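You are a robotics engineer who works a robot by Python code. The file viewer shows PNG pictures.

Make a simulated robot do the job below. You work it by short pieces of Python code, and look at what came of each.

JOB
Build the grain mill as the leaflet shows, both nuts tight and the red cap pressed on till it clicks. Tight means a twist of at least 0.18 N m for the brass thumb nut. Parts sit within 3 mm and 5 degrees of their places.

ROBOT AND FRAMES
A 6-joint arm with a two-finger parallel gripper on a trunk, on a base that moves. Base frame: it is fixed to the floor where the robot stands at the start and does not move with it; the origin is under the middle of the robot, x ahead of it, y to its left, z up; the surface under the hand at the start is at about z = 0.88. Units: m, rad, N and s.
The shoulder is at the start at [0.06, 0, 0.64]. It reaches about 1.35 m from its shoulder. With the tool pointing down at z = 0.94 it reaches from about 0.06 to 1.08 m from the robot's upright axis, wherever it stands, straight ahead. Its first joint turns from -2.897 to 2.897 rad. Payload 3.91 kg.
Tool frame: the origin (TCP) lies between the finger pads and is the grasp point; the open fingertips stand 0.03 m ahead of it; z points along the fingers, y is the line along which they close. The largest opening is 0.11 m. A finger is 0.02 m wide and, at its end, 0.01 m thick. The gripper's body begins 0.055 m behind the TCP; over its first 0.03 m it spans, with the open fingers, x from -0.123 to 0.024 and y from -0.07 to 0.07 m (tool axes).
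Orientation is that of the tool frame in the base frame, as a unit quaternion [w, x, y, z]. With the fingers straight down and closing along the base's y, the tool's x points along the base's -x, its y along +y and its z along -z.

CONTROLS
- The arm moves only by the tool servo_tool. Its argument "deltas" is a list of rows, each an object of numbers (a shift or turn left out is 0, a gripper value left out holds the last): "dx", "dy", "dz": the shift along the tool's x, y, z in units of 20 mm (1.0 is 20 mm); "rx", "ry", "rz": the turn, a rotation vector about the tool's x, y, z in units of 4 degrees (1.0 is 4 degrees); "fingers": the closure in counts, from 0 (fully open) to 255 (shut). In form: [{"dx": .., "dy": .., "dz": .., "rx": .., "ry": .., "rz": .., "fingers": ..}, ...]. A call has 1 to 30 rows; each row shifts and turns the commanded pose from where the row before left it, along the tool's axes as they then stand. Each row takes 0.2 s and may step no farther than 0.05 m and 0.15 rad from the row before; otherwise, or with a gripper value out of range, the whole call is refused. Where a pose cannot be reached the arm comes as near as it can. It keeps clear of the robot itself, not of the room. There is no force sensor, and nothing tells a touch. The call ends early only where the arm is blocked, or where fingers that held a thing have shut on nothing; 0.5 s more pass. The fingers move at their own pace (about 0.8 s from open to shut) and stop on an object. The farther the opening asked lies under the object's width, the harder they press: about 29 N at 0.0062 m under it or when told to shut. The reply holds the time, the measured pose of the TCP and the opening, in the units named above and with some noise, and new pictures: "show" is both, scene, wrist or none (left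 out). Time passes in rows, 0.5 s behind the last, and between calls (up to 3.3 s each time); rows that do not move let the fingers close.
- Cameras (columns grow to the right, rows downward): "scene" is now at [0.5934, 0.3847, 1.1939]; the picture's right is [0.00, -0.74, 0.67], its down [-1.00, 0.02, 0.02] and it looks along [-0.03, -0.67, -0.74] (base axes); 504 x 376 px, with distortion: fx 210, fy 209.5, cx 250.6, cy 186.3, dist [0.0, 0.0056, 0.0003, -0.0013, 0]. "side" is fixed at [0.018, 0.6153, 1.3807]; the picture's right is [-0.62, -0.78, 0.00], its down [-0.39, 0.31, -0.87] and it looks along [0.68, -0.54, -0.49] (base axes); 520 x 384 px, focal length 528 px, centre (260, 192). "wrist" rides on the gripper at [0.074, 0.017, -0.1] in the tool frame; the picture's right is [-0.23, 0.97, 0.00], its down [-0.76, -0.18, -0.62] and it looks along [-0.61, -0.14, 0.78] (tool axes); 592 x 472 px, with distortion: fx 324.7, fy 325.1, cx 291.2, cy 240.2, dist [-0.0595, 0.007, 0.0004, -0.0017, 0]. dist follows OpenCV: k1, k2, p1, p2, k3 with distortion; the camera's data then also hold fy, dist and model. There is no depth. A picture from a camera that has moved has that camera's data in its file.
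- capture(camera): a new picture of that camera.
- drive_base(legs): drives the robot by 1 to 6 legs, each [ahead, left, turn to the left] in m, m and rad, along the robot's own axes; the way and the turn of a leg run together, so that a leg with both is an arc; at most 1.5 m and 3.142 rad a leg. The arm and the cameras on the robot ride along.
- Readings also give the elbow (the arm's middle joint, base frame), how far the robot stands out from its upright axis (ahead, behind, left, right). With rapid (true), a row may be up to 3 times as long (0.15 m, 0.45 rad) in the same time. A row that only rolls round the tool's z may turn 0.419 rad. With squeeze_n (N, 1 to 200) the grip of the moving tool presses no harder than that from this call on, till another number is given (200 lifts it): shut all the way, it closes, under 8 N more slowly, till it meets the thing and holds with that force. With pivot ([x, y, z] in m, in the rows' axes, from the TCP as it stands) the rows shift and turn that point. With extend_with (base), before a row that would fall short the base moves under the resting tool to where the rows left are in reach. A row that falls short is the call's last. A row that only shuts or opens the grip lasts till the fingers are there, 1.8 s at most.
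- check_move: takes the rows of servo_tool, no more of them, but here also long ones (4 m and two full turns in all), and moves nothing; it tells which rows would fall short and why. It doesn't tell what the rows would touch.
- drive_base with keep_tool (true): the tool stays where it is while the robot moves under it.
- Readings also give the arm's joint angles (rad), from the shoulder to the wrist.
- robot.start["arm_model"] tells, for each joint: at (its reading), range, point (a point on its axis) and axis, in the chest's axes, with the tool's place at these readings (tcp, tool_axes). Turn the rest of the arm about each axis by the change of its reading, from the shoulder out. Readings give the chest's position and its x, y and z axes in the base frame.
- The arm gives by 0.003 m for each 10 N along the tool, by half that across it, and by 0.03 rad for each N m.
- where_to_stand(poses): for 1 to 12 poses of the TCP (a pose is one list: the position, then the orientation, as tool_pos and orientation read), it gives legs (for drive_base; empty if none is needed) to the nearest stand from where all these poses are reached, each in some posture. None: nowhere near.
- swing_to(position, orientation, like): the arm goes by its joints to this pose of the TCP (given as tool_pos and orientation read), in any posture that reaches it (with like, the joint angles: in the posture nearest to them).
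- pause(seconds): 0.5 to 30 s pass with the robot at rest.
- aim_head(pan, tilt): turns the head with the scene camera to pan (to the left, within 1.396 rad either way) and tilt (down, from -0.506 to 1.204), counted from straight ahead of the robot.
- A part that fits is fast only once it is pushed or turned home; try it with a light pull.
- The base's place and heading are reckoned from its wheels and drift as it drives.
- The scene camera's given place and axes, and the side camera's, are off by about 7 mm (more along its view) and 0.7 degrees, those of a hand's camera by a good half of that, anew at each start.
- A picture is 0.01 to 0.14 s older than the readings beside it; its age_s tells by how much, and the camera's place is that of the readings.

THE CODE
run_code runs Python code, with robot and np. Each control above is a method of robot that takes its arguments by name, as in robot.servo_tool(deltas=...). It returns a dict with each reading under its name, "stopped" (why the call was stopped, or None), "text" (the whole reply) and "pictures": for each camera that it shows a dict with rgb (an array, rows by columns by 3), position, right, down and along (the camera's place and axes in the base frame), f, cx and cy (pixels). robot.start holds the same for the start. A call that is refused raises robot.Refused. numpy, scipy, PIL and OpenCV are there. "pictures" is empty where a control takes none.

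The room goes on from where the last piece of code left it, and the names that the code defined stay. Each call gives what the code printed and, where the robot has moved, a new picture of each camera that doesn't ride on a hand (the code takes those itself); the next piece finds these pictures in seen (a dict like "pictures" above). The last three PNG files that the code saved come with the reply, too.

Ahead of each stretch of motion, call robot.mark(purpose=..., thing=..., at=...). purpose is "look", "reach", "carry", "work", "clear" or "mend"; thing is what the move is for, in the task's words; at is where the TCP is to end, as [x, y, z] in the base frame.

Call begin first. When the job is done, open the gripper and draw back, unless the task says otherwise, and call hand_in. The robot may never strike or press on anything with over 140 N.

Request:
begin()

```text
The code runs in /workdir/runs/start0.
clock: 0.0
tool_pos: [0.4856, 0.4514, 1.1369]
orientation: [0.0, 0.0, 1.0, 0.0]
opening: 0.1098
joint angles: [-0.815, 0.058, 0.0, 1.384, 0.0, 1.698, 0.815]
elbow: [0.1147, 0.0545, 1.2304]
robot x, y, heading: [-0.0004, 0.0028, -0.001]
stands out: [0.611, 0.305, 0.522, 0.305]
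chest position: [0.0613, 0.0016, 0.639]
chest axes: [[1.0, 0.0, -0.0025], [0.0, 1.0, -0.0017], [0.0025, 0.0017, 1.0]]
head pan, tilt: [-0.737, 0.028]
at 0 s; pictures: scene, side
```

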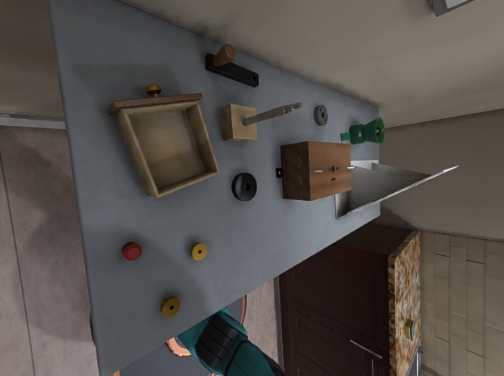

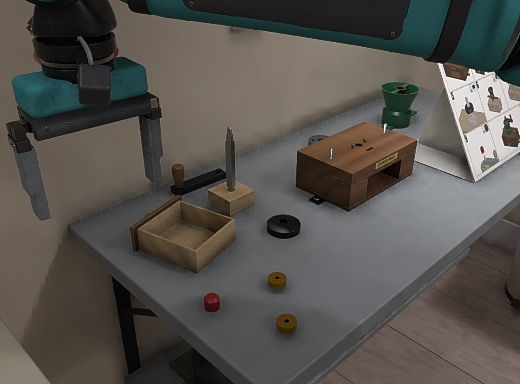

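```python
import cv2, json
from PIL import Image
s=robot.start
for k,v in s.items():
    if k!='pictures': print(k, v)
for k,p in s['pictures'].items():
    print(k,{a:b for a,b in p.items() if a!='rgb'})
def save(p,name,scale=2,crop=None):
    im=p['rgb'] if isinstance(p,dict) else p
    im=np.asarray(im).astype(np.uint8)
    if crop: im=im[crop[1]:crop[3],crop[0]:crop[2]]
    im=cv2.resize(im,None,fx=scale,fy=scale,interpolation=cv2.INTER_CUBIC)
    Image.fromarray(im).save(name)
save(s['pictures']['scene'],'scene0.png',3)
save(s['pictures']['side'],'side0.png',3)
r=robot.capture(camera='wrist')
print(r.keys()); 
p=r['pictures']['wrist']; print({a:b for a,b in p.items() if a!='rgb'})
save(p,'wrist0.png',2)
```

```text
stopped None
text clock: 0.0
tool_pos: [0.4856, 0.4514, 1.1369]
orientation: [0.0, 0.0, 1.0, 0.0]
opening: 0.1098
joint angles: [-0.815, 0.058, 0.0, 1.384, 0.0, 1.698, 0.815]
elbow: [0.1147, 0.0545, 1.2304]
robot x, y, heading: [-0.0004, 0.0028, -0.001]
stands out: [0.611, 0.305, 0.522, 0.305]
chest position: [0.0613, 0.0016, 0.639]
chest axes: [[1.0, 0.0, -0.0025], [0.0, 1.0, -0.0017], [0.0025, 0.0017, 1.0]]
head pan, tilt: [-0.737, 0.028]
clock 0.0
tool_pos [0.4856, 0.4514, 1.1369]
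orientation [0.0, 0.0, 1.0, 0.0]
opening 0.1098
joint angles [-0.815, 0.058, 0.0, 1.384, 0.0, 1.698, 0.815]
elbow [0.1147, 0.0545, 1.2304]
robot x, y, heading [-0.0004, 0.0028, -0.001]
stands out [0.611, 0.305, 0.522, 0.305]
chest position [0.0613, 0.0016, 0.639]
chest axes [[1.0, 0.0, -0.0025], [0.0, 1.0, -0.0017], [0.0025, 0.0017, 1.0]]
head pan, tilt [-0.737, 0.028]
arm_model {'at': [-0.81577, 0.0576, 0.0, 1.38474, -0.0007, 1.69751, 0.81577], 'range': [[-2.86234, 2.86234], [-1.46608, 2.05949], [0.0, 0.0], [0.03491, 2.56563], [-2.86234, 2.86234], [-2.00713, 2.00713], [-3.00197, 3.00197]], 'point': [[-0.0012, -0.0008, -0.1493], [-0.0016, -0.0011, 0.0007], [0.0049, 0.0061, 0.1782], [0.0519, 0.0564, 0.5901], [0.1667, 0.1784, 0.6588], [0.4194, 0.4471, 0.7076], [0.4197, 0.4473, 0.6376]], 'axis': [[0.0025, 0.0017, -1.0], [-0.7283, 0.6853, -0.0007], [0.0, 0.0, 0.0], [-0.7283, 0.6853, -0.0007], [0.6793, 0.7221, 0.131], [-0.7282, 0.6854, -0.0014], [0.0042, 0.0024, -1.0]], 'slides': [False, False, False, False, False, False, False], 'tcp': [0.4203, 0.4476, 0.5026], 'tool_axes': [[-1.0, 0.0, -0.0042], [0.0, 1.0, 0.0024], [0.0042, 0.0024, -1.0]]}
scene {'position': array([0.5934, 0.3847, 1.1939]), 'right': array([ 6.000e-04, -7.402e-01,  6.724e-01]), 'down': array([-0.9996,  0.0183,  0.021 ]), 'along': array([-0.0278, -0.6721, -0.7399]), 'f': 210.0, 'cx': 250.6, 'cy': 186.3, 'fy': 209.5, 'dist': array([ 0.    ,  0.0056,  0.0003, -0.0013,  0.    ]), 'model': 'radial', 'age_s': 0.016}
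wrist {'position': array([0.4124, 0.4685, 1.2372]), 'right': array([ 0.2261,  0.9741, -0.0019]), 'down': array([ 0.7623, -0.1757,  0.6228]), 'along': array([ 0.6064, -0.1423, -0.7823]), 'f': 324.7, 'cx': 291.2, 'cy': 240.2, 'fy': 325.1, 'dist': array([-0.0595,  0.007 ,  0.0004, -0.0017,  0.    ]), 'model': 'radial', 'age_s': 0.039}
side {'position': array([0.018 , 0.6153, 1.3807]), 'right': array([-0.6248, -0.7808,  0.    ]), 'down': array([-0.3862,  0.3091, -0.8691]), 'along': array([ 0.6786, -0.543 , -0.4946]), 'f': 527.5, 'cx': 260.0, 'cy': 192.0, 'age_s': 0.026}
dict_keys(['stopped', 'text', 'taken', 'pictures'])
{'position': array([0.4124, 0.4685, 1.2372]), 'right': array([ 0.2261,  0.9741, -0.0019]), 'down': array([ 0.7623, -0.1757,  0.6228]), 'along': array([ 0.6064, -0.1423, -0.7823]), 'f': 324.7, 'cx': 291.2, 'cy': 240.2, 'fy': 325.1, 'dist': array([-0.0595,  0.007 ,  0.0004, -0.0017,  0.    ]), 'model': 'radial', 'age_s': 0.039}
at 0 s; pictures: scene0.png, side0.png, wrist0.png
```

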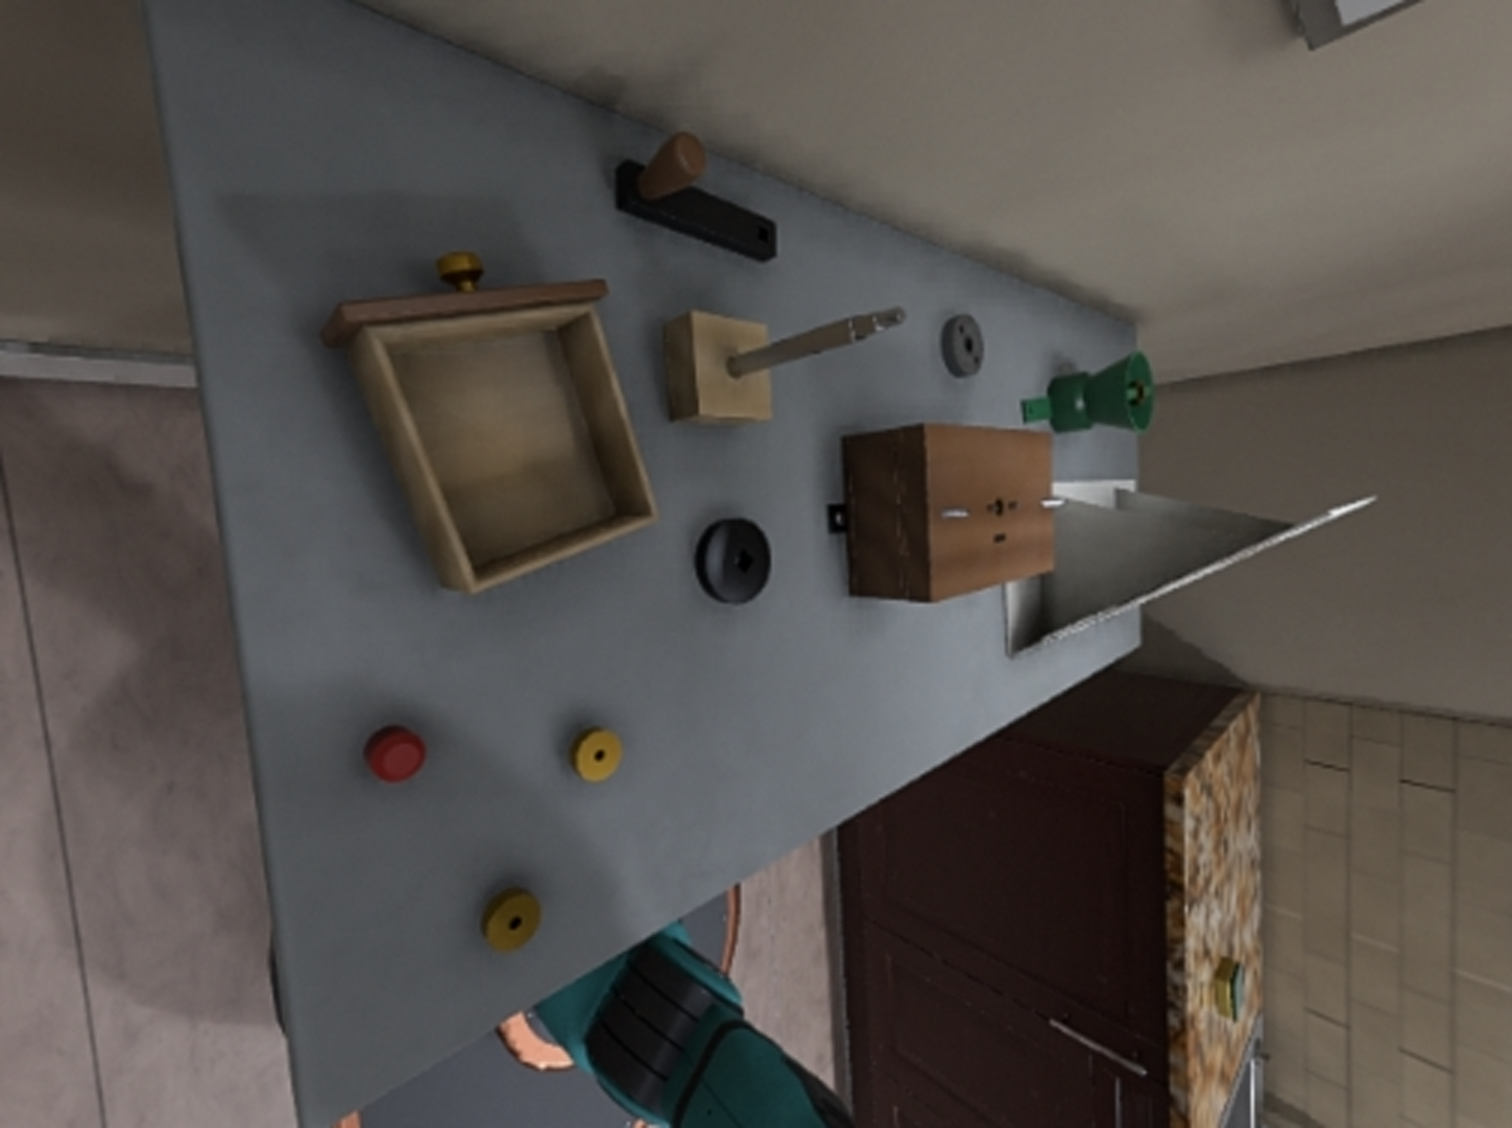

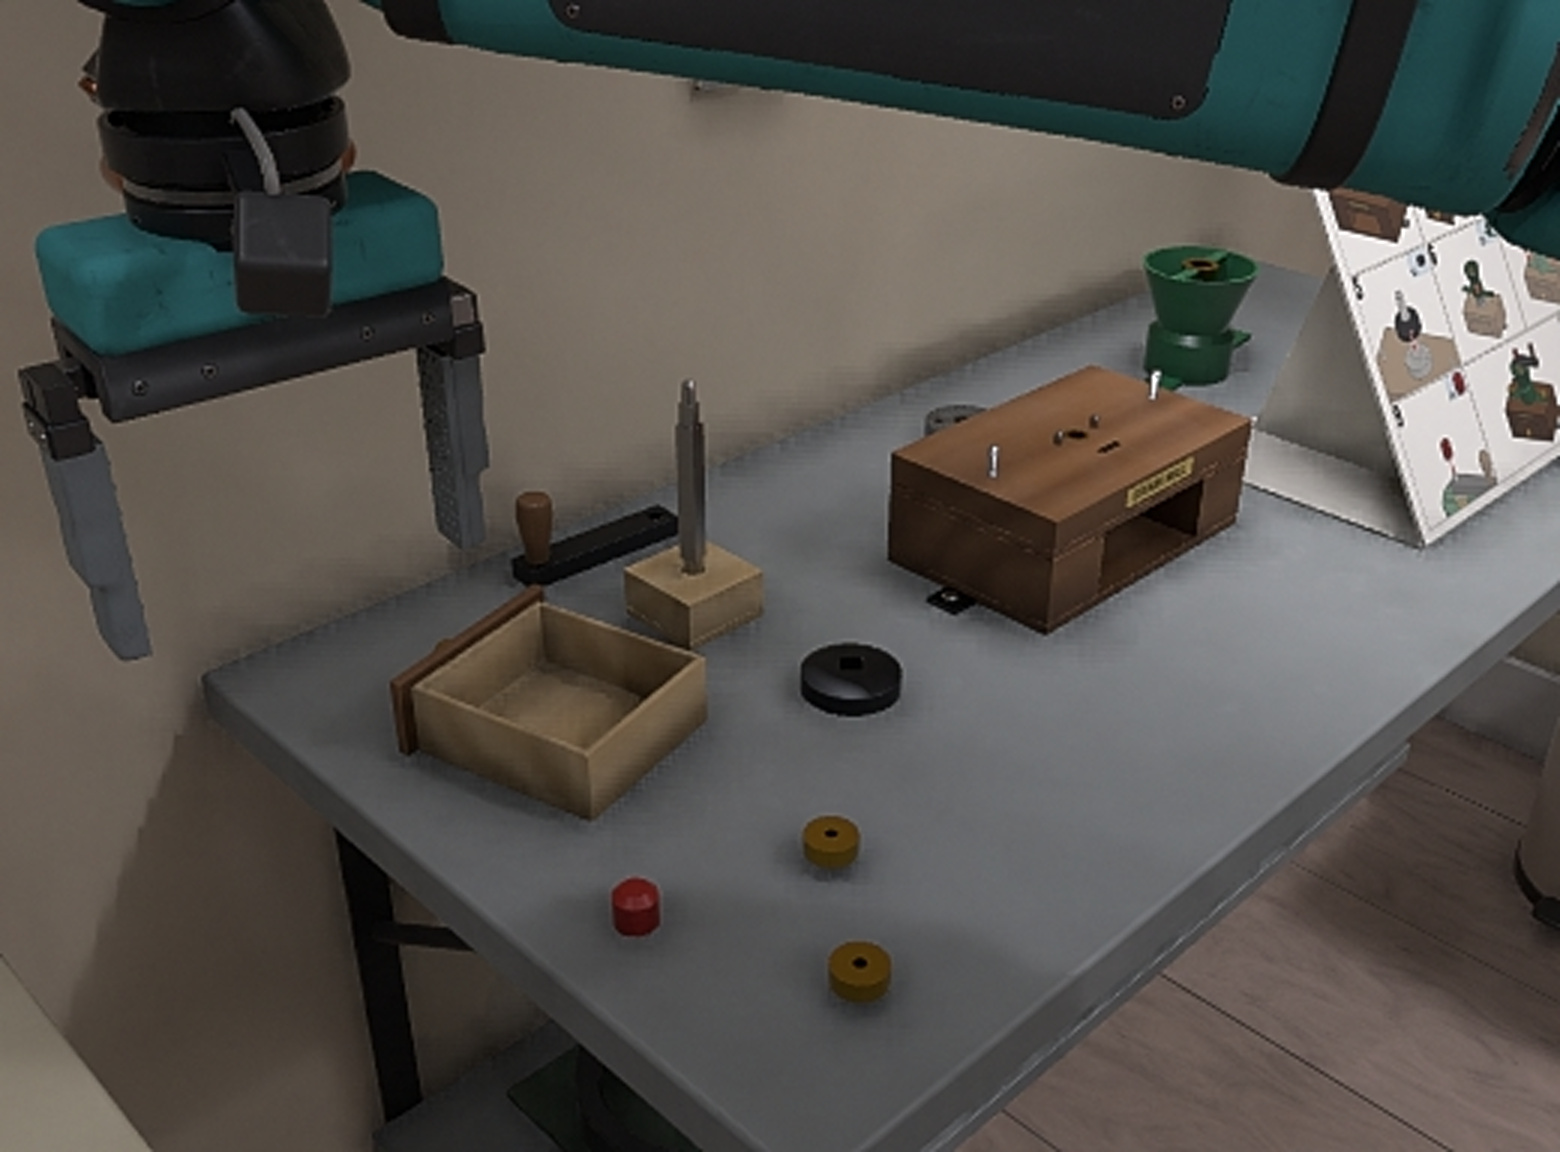

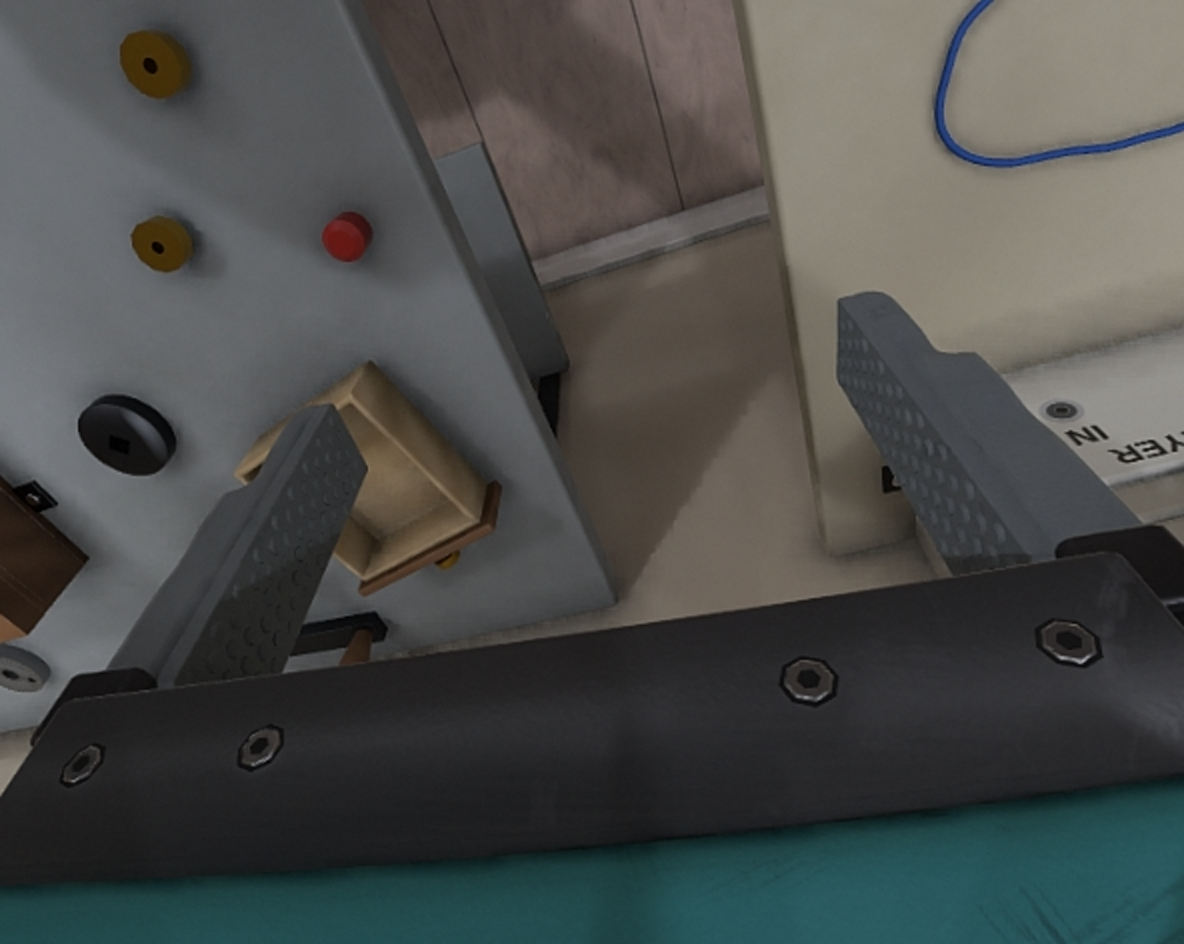

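```python
from scipy.spatial.transform import Rotation as Rot
from scipy.optimize import least_squares
np.set_printoptions(precision=4,suppress=True,linewidth=150)
def KD(p):
    K=np.array([[p['f'],0,p['cx']],[0,p.get('fy',p['f']),p['cy']],[0,0,1.]])
    D=np.array(p.get('dist',np.zeros(5)),float)
    return K,D
def camR(p):
    R=np.array([p['right'],p['down'],p['along']],float).T
    u,_,vt=np.linalg.svd(R); return u@vt
def ray(p,uv):
    K,D=KD(p)
    n=cv2.undistortPoints(np.array(uv,float).reshape(-1,1,2),K,D).reshape(-1,2)
    d=np.c_[n,np.ones(len(n))]@camR(p).T
    d/=np.linalg.norm(d,axis=1)[:,None]
    return d[0] if np.ndim(uv)==1 else d
def onz(p,uv,z):
    d=ray(p,uv); o=np.array(p['position'])
    t=(z-o[2])/d[...,2]
    return o+d*np.asarray(t)[...,None]
def proj(p,X):
    K,D=KD(p)
    Xc=(np.array(X,float).reshape(-1,3)-np.array(p['position']))@camR(p)
    uv,_=cv2.projectPoints(Xc,np.zeros(3),np.zeros(3),K,D)
    uv=uv.reshape(-1,2)
    return uv[0] if np.ndim(X)==1 else uv
def tri(obs):
    A=np.zeros((3,3));b=np.zeros(3)
    for p,uv in obs:
        d=ray(p,uv);M=np.eye(3)-np.outer(d,d);A+=M;b+=M@np.array(p['position'])
    X=np.linalg.solve(A,b)
    return X,[np.round(proj(p,X)-np.array(uv),1) for p,uv in obs]
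S0=s['pictures']['scene'];D0=s['pictures']['side'];W0=p
pts={'nutA':((599,755),(831,833),(157,247)),'nutB':((515,922),(859,963),(150,65)),'cap':((399,755),(635,890),(343,240)),
'black':((744,561),(851,662),(119,444)),'shafttop':((903,315),(688,381),None),'hole':((998,507),(1077,434),None),
'stud1top':((968,513),(995,448),None),'stud2top':((1064,503),(1156,373),None),'hoppertop':((1137,392),(1200,264),None),
'crankhole':((763,234),(657,517),None),'knobtop':((688,152),(534,496),None),'leafcorner':((1009,656),(1424,545),None),'screw':((838,518),(951,596),(35,497))}
for k,(a,b,c) in pts.items():
    obs=[(S0,(np.array(a)+.5)/3-.5),(D0,(np.array(b)+.5)/3-.5)]
    if c: obs.append((W0,(np.array(c)+.5)/2-.5))
    print(k,*tri(obs))
print('grey',onz(S0,np.array((966,345))/3,0.895))
for uv in [(1424,545),(1560,455)]: print(onz(D0,np.array(uv)/3,0.88))
for uv in [(203,680),(870,1150),(1560,600),(1260,258)]: print('table',onz(D0,np.array(uv)/3,0.88))
save(D0,'a.png',8,(420,50,520,190))
```

```text
nutA [0.4753 0.2174 0.89  ] [array([1.5, 1.8]), array([0.4, 1.7]), array([3.2, 3.7])]
nutB [0.4001 0.2638 0.8878] [array([0.8, 3.2]), array([1.2, 2.2]), array([4.2, 7.1])]
cap [0.498  0.3163 0.8911] [array([-0.4,  2.6]), array([0.7, 2.4]), array([0.6, 5.5])]
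black [0.5799 0.116  0.8953] [array([1.9, 0.8]), array([-0.4,  1.5]), array([2., 1.])]
shafttop [0.6947 0.143  1.0336] [array([ 3.6, -0.4]), array([-1.1,  2.5])]
hole [ 0.6229 -0.1098  0.9535] [array([ 2.4, -0.3]), array([-0.9,  2.8])]
stud1top [ 0.6145 -0.0254  0.9726] [array([ 2.2, -0.2]), array([-0.8,  2.3])]
stud2top [ 0.629  -0.1923  0.9725] [array([ 2.2, -0.3]), array([-0.6,  2.6])]
hoppertop [ 0.7631 -0.4096  0.9655] [array([ 2.4, -0.7]), array([-0.4,  2.9])]
crankhole [0.7899 0.1043 0.899 ] [array([1.4, 0.2]), array([-0.9,  1. ])]
knobtop [0.7781 0.2007 0.9497] [array([1.9, 0.7]), array([-1.2,  0.9])]
leafcorner [ 0.4692 -0.2875  0.8784] [array([ 1.5, -0. ]), array([-0.8,  2.2])]
screw [0.6112 0.0078 0.8835] [array([2.2, 0.4]), array([-0.8,  1.9]), array([1.5, 0.3])]
grey [ 0.7739 -0.1521  0.895 ]
[ 0.4708 -0.2934  0.88  ]
[ 0.4859 -0.4973  0.88  ]
table [0.8175 0.3993 0.88  ]
table [0.329  0.3214 0.88  ]
table [ 0.3777 -0.2949  0.88  ]
table [ 0.9047 -0.7021  0.88  ]
at 0 s; pictures: a.png
```

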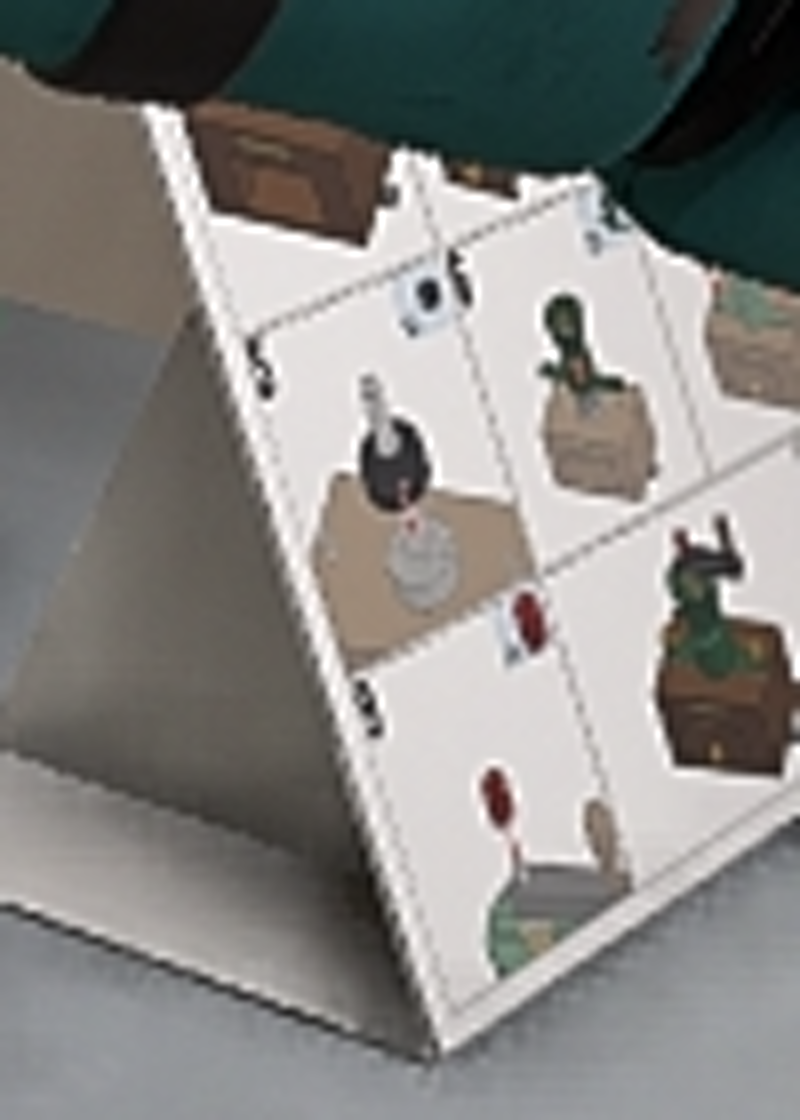

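```python
import pickle
def q2R(q): return Rot.from_quat([q[1],q[2],q[3],q[0]]).as_matrix()
def R2q(R):
    q=Rot.from_matrix(R).as_quat(); return [q[3],q[0],q[1],q[2]]
RD=np.diag([-1.,1,-1])
def Rz(d): return Rot.from_euler('z',d,degrees=True).as_matrix()
def Ry(d): return Rot.from_euler('y',d,degrees=True).as_matrix()
def Rx(d): return Rot.from_euler('x',d,degrees=True).as_matrix()
def ori(yaw=0,pitch=0): return Rz(yaw)@Ry(-pitch)@RD   # pitch>0: fingers lean toward +x
class St: pass
C=St(); C.p=np.array(s['tool_pos']); C.R=q2R(s['orientation']); C.f=0; C.last=s
def rows_from(poses,p0=None,R0=None):
    p=C.p.copy() if p0 is None else p0; R=C.R.copy() if R0 is None else R0; rows=[]
    for P,Q,f in poses:
        d=R.T@(P-p)/0.02; rv=Rot.from_matrix(R.T@Q).as_rotvec()/np.radians(4)
        row=dict(dx=d[0],dy=d[1],dz=d[2],rx=rv[0],ry=rv[1],rz=rv[2])
        row={k:float(v) for k,v in row.items() if abs(v)>1e-7}
        if f is not None: row['fingers']=float(f)
        if not row: row={'dx':0.0}
        rows.append(row); p,R=np.array(P),Q
    return rows
def line(p1,R1=None,f=None,v=0.04,w=0.12,p0=None,R0=None,n=None,ease=True):
    p0=C.p if p0 is None else np.array(p0,float); R0=C.R if R0 is None else R0
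    R1=R0 if R1 is None else R1; p1=np.array(p1,float)
    rv=Rot.from_matrix(R0.T@R1).as_rotvec()
    if n is None: n=max(1,int(np.ceil(max(np.linalg.norm(p1-p0)/v,np.linalg.norm(rv)/w)-1e-9)))
    if ease and n>=3:
        wts=np.r_[0.5,np.ones(n-1),0.5]
    else: wts=np.ones(n)
    ts=np.cumsum(wts)/wts.sum()
    return [(p0+t*(p1-p0),R0@Rot.from_rotvec(t*rv).as_matrix(),f) for t in ts]
def status(r):
    P=np.array(r['tool_pos']);Q=q2R(r['orientation'])
    e=Rot.from_matrix(Q@C.R.T).as_rotvec()
    print('t',r['clock'],'pos',P,'err mm',np.round((P-C.p)*1000,1),'rot err deg',np.round(np.degrees(e),2),'open',r['opening'],'stopped',r['stopped'],'j',r['joint angles'])
def run(poses,quiet=False,**kw):
    for i in range(0,len(poses),30):
        ch=poses[i:i+30]
        r=robot.servo_tool(deltas=rows_from(ch),**kw)
        C.p=np.array(ch[-1][0],float);C.R=ch[-1][1];C.last=r
        if r['stopped']:
            print(r['text']); break
    if not quiet: status(r)
    return r
def check(poses):
    r=robot.check_move(deltas=rows_from(poses)); print(r['text'])
PICS={}
def snap(name,cams=('wrist','scene','side'),n=4):
    out={}
    for c in cams:
        ps=[robot.capture(camera=c)['pictures'][c] for i in range(n)]
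        p=dict(ps[-1]); p['rgb']=np.mean([q['rgb'].astype(np.float32) for q in ps],0)
        for k in ('position','right','down','along'): p[k]=np.mean([q[k] for q in ps],0)
        p['possd']=np.std([q['position'] for q in ps],0)
        out[c]=p
    out['cmd']=(C.p.copy(),C.R.copy()); out['read']={k:v for k,v in C.last.items() if k!='pictures'}
    PICS[name]=out; return out
a=snap('start',n=6)
for c in ('wrist','scene','side'): print(c,a[c]['position'],a[c]['possd'])
print(robot.capture(camera='scene')['text'])
d=ray(S0,np.array((1375,498))/3); o=S0['position']; print('leaf top',o+d*(-0.28-o[1])/d[1])
Rl=ori(8,45); cam=np.array([0.19,-0.50,1.17]); tcp=cam-Rl@np.array([0.074,0.017,-0.1]); print(tcp)
check(line(tcp,Rl))
save(a['side'],'a.png',3)
```

```text
wrist [0.4124 0.4685 1.2372] [0. 0. 0.]
scene [0.5934 0.3847 1.1939] [0. 0. 0.]
side [0.018  0.6153 1.3807] [0. 0. 0.]
taken
leaf top [ 0.6263 -0.28    1.1571]
[ 0.3142 -0.4997  1.1516]
every row is in reach
at 0 s; pictures: scene, side, a.png
```

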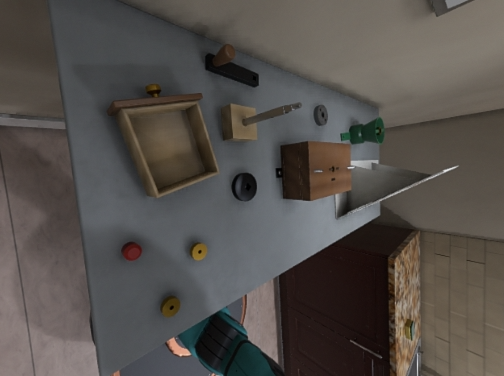

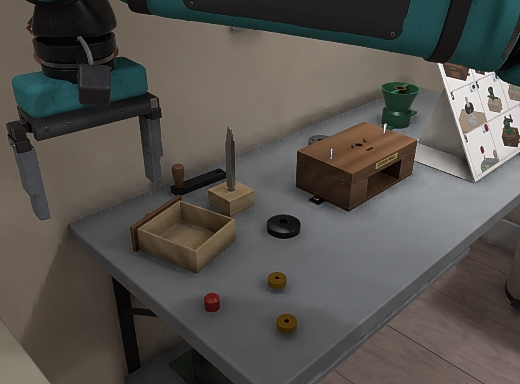

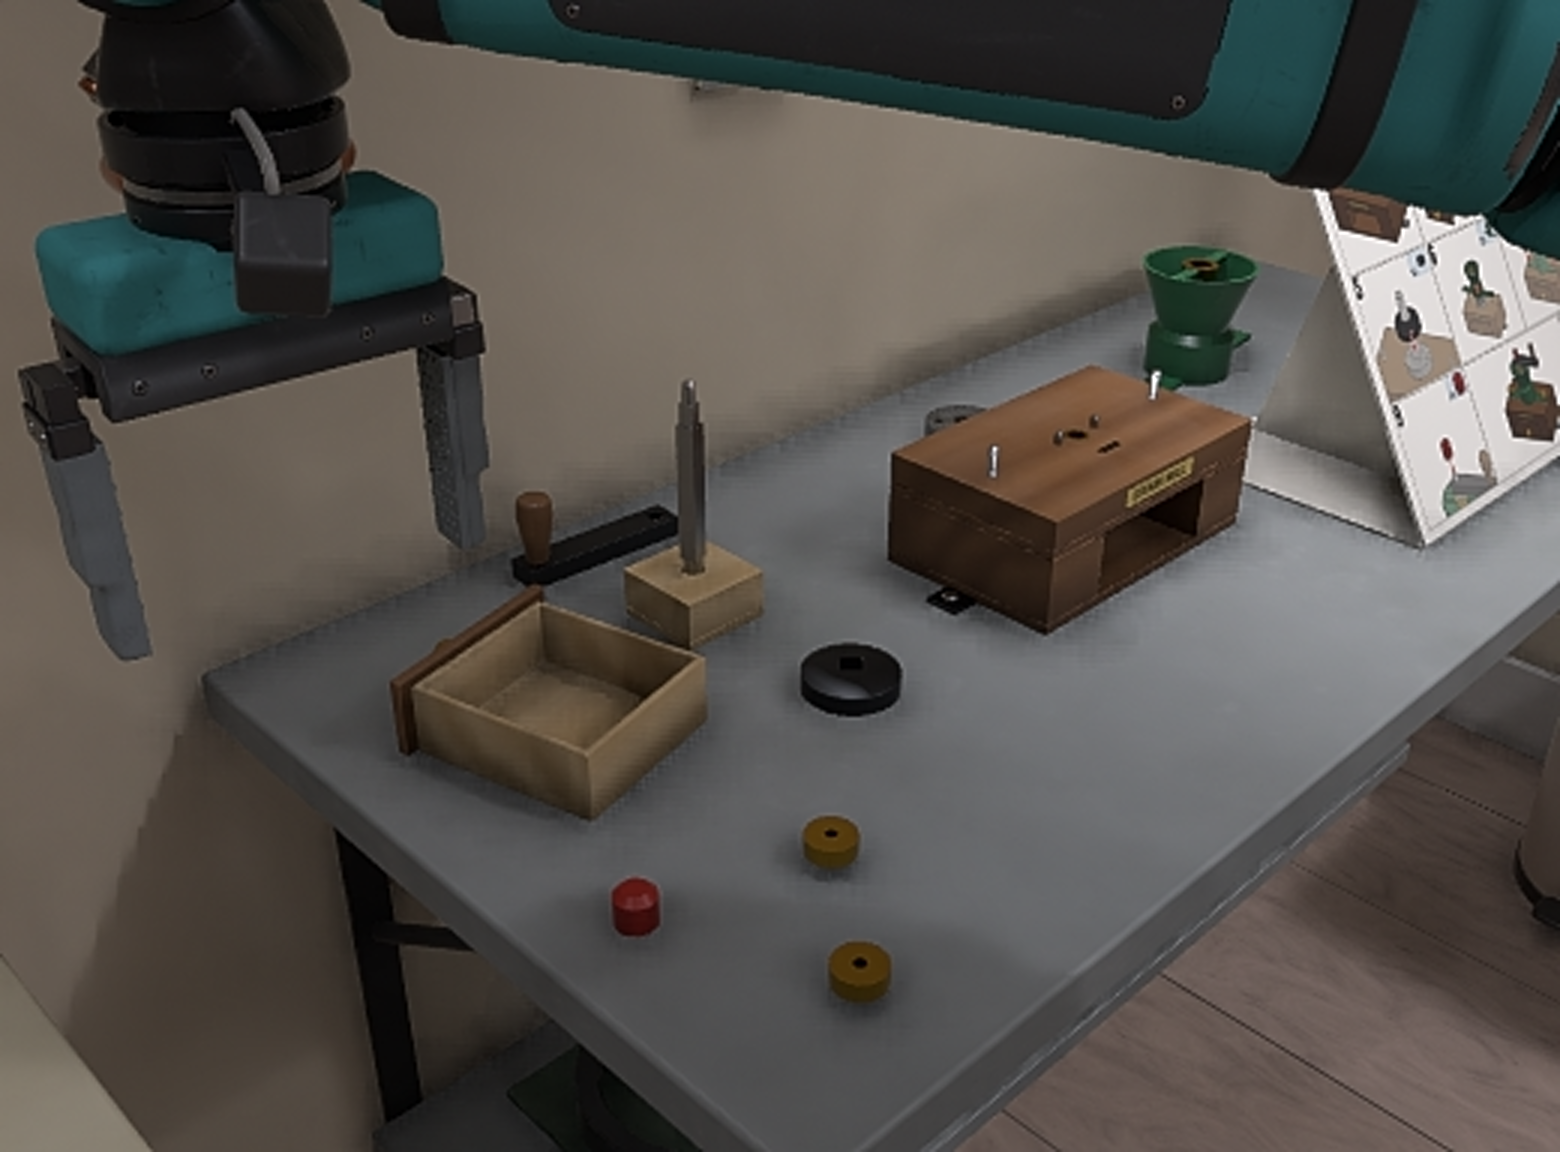

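```python
p1=robot.capture(camera='wrist')['pictures']['wrist']['rgb'].astype(float);p2=robot.capture(camera='wrist')['pictures']['wrist']['rgb'].astype(float)
print('noise',np.abs(p1-p2).mean())
robot.mark(purpose='look',thing='leaflet',at=[0.37,-0.50,1.15])
r=run(line([0.50,0.17,1.14],ori(2,10)))
a=snap('w1')
print(r['text'])
for c in ('wrist','scene'): print(c,a[c]['position'],a[c]['possd'])
save(a['wrist'],'a.png',2.5);save(a['scene'],'b.png',3);save(a['side'],'c.png',3)
```

```text
noise 5.487601876240648
t 3.1 pos [0.4998 0.1676 1.142 ] err mm [-0.2 -2.4  2. ] rot err deg [-0.28 -0.1  -0.07] open 0.1098 stopped None j [-0.394, -0.25, 0.0, 1.686, -0.066, 1.541, 0.356]
clock: 3.1
tool_pos: [0.4998, 0.1676, 1.142]
orientation: [0.088, -0.017, 0.996, -0.001]
opening: 0.1098
joint angles: [-0.394, -0.25, 0.0, 1.686, -0.066, 1.541, 0.356]
elbow: [-0.0314, -0.0406, 1.2232]
joints allow a turn about the tool's z of: [2.618, -3.316]
robot x, y, heading: [-0.0004, 0.0028, -0.001]
stands out: [0.615, 0.305, 0.305, 0.305]
chest position: [0.0612, -0.0007, 0.6388]
chest axes: [[1.0, 0.0, -0.0017], [0.0, 1.0, -0.0003], [0.0017, 0.0003, 1.0]]
head pan, tilt: [-0.737, 0.028]
wrist [0.4095 0.1825 1.228 ] [0. 0. 0.]
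scene [0.5973 0.1041 1.2166] [0. 0. 0.]
at 3 s; pictures: scene, side, a.png, b.png, c.png
```

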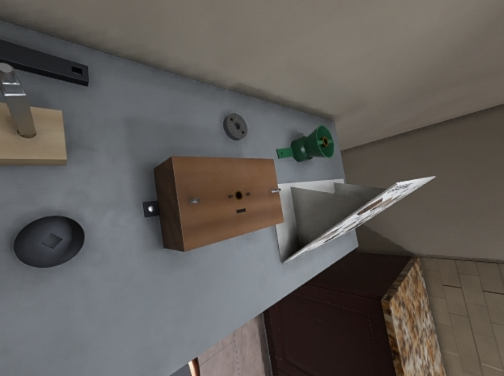

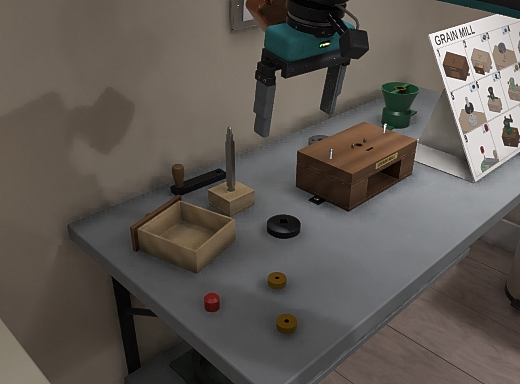

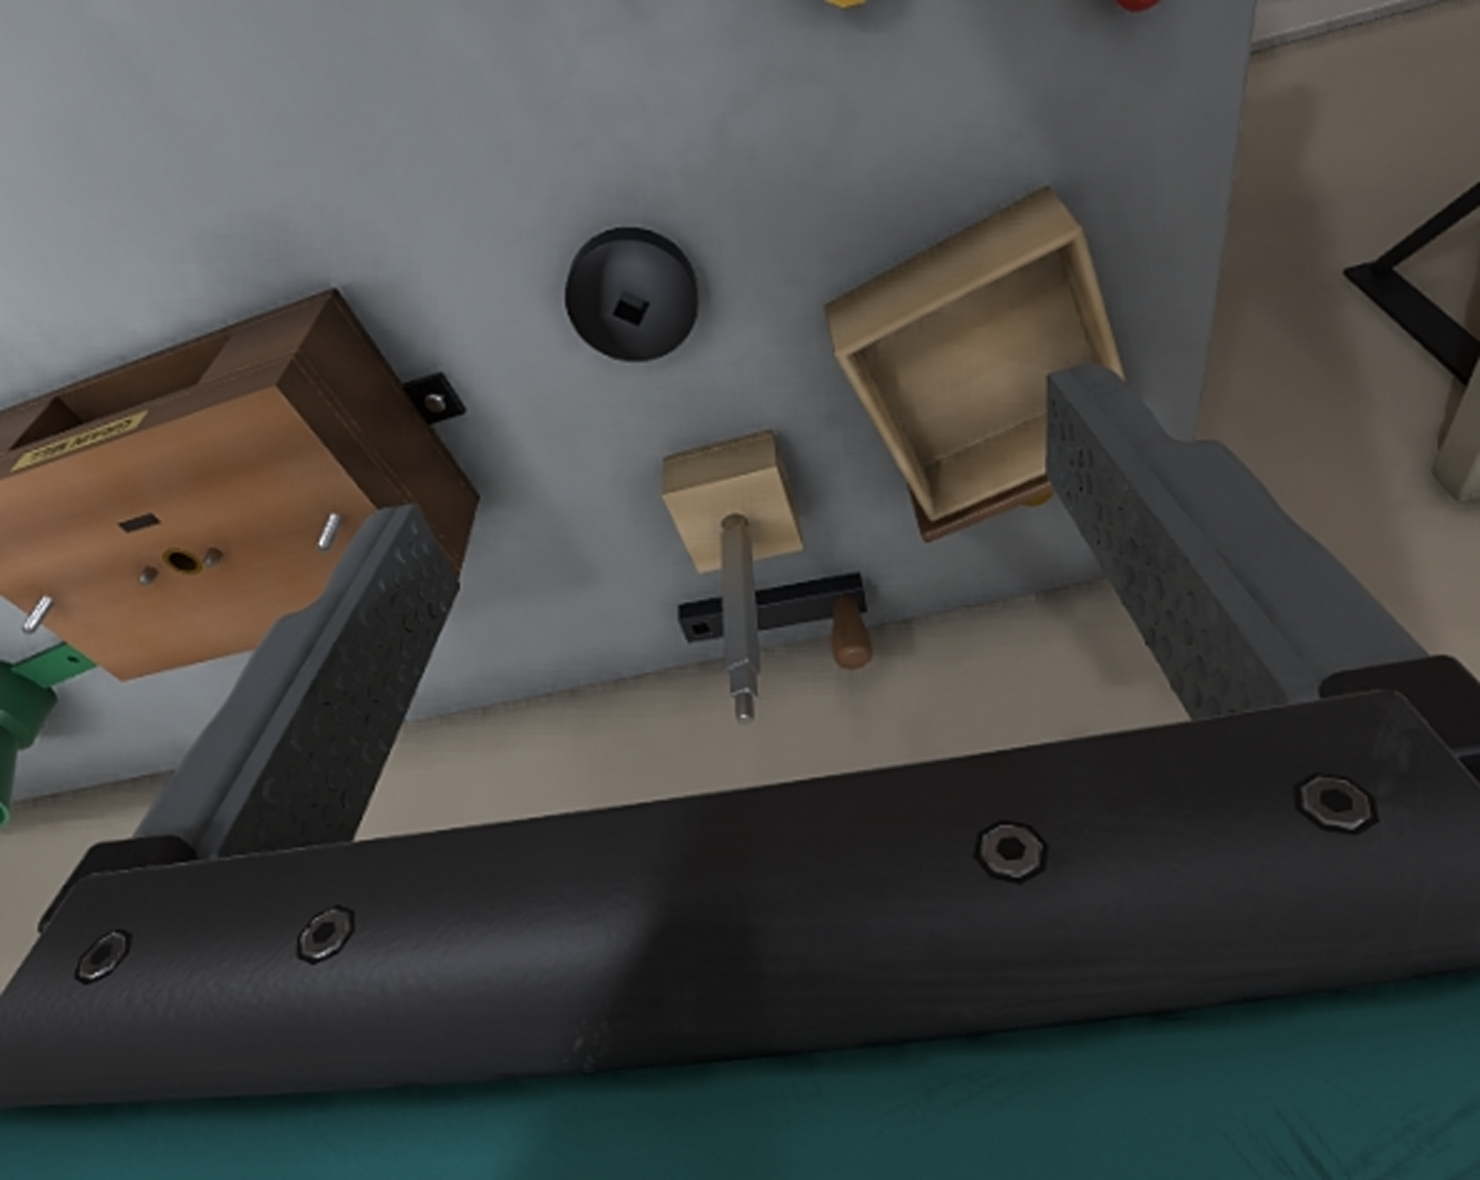

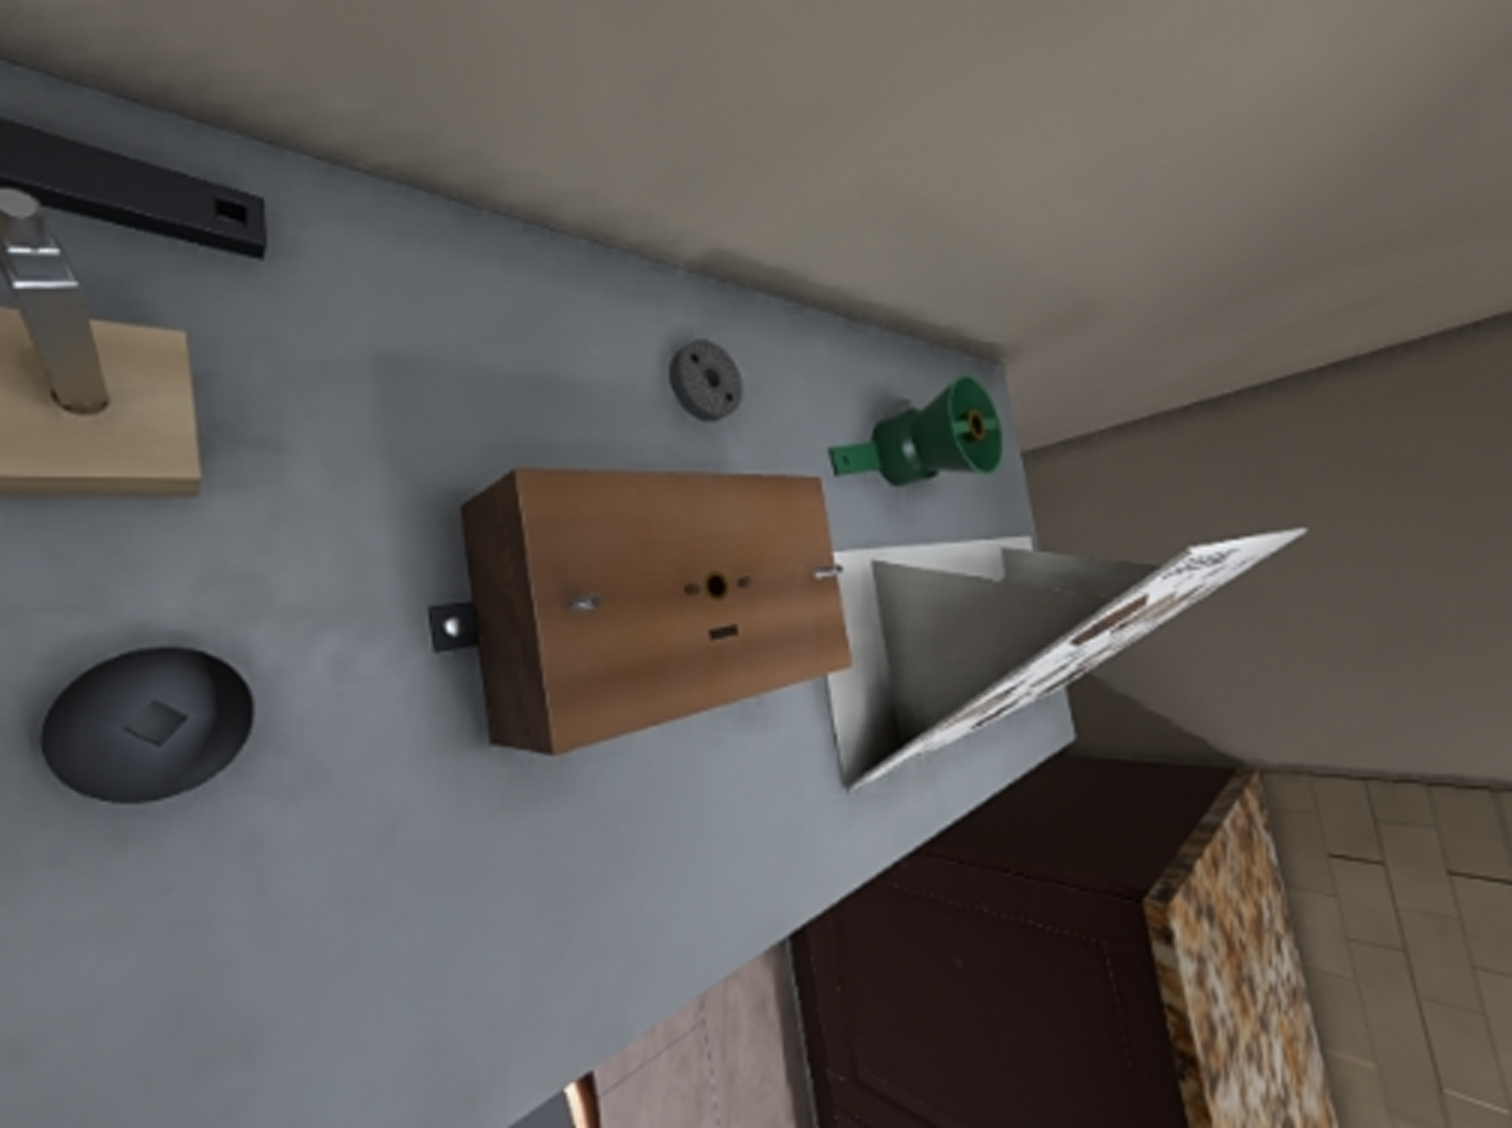

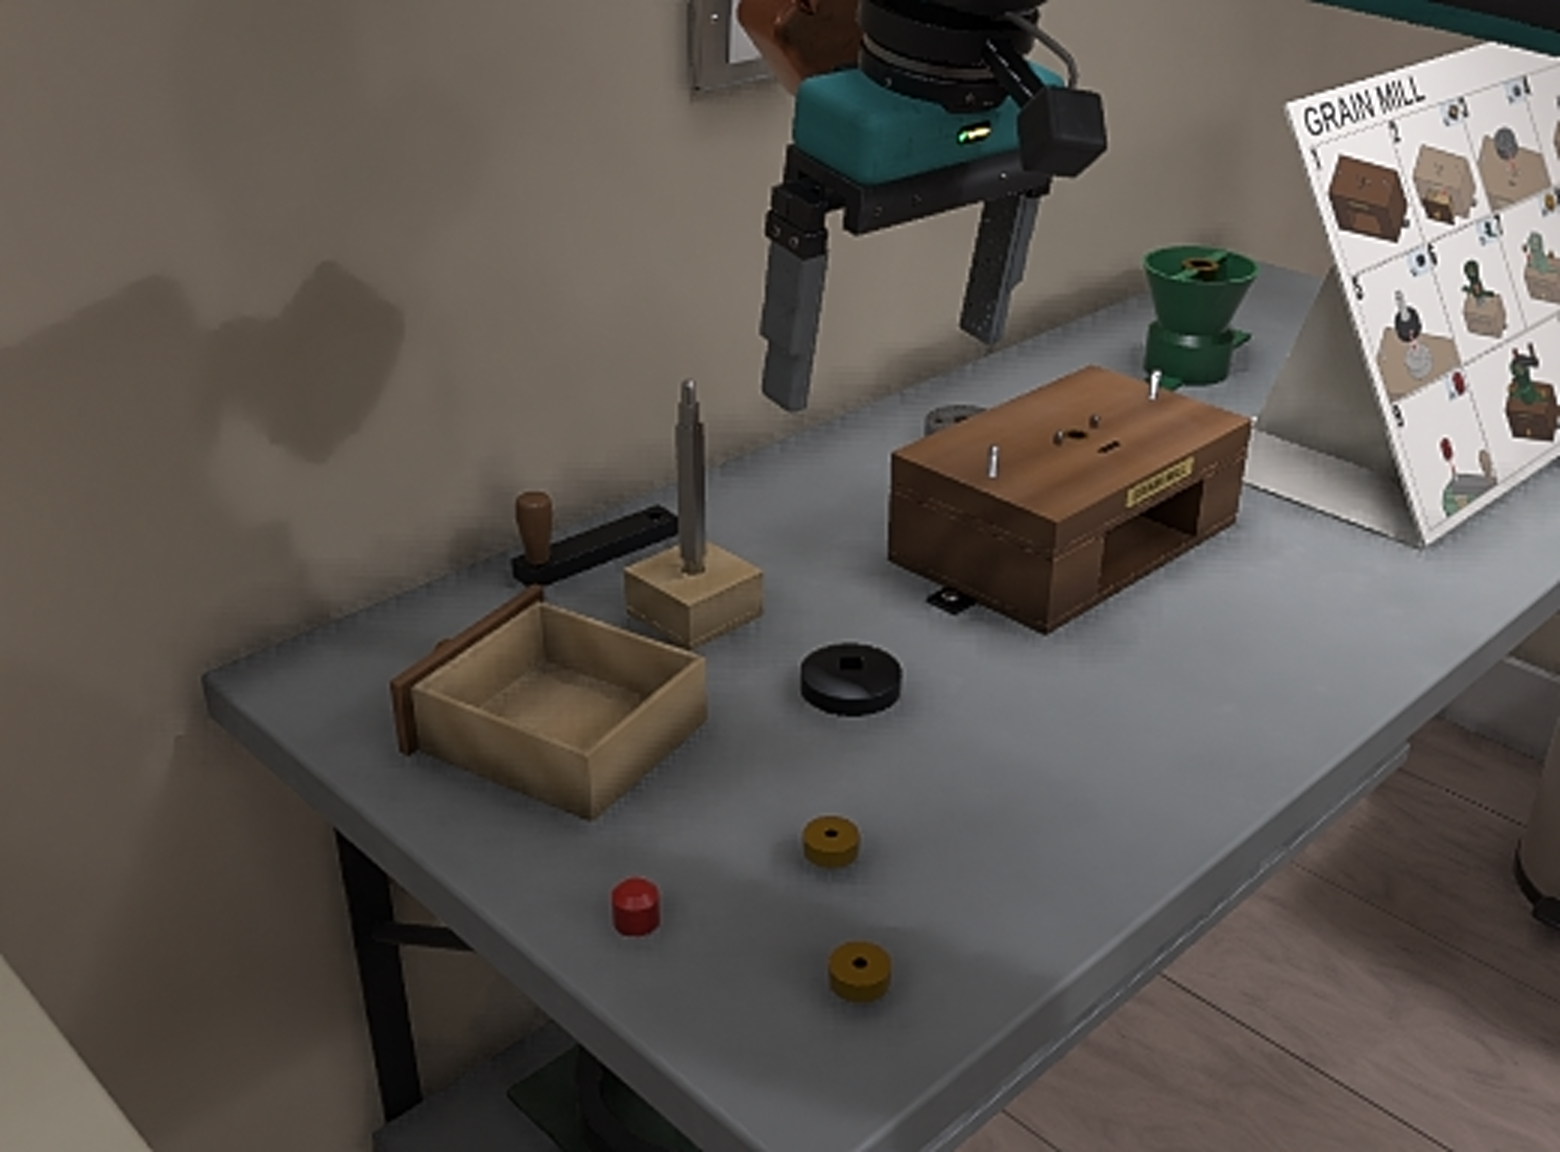

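```python
r=run(line([0.48,-0.13,1.14],ori(5,18)))
a=snap('w2',n=6)
print(r['chest position'],r['chest axes'])
save(a['wrist'],'a.png',2.5);save(a['scene'],'b.png',3)
```

```text
t 5.5 pos [ 0.4816 -0.1316  1.1424] err mm [ 1.6 -1.6  2.4] rot err deg [ 0.16 -0.07 -0.1 ] open 0.1098 stopped None j [0.367, -0.337, 0.0, 1.765, 0.14, 1.429, -0.452]
[0.0609, -0.001, 0.6388] [[1.0, 0.0, -0.0013], [0.0, 1.0, 0.0001], [0.0013, -0.0001, 1.0]]
at 6 s; pictures: scene, side, a.png, b.png
```

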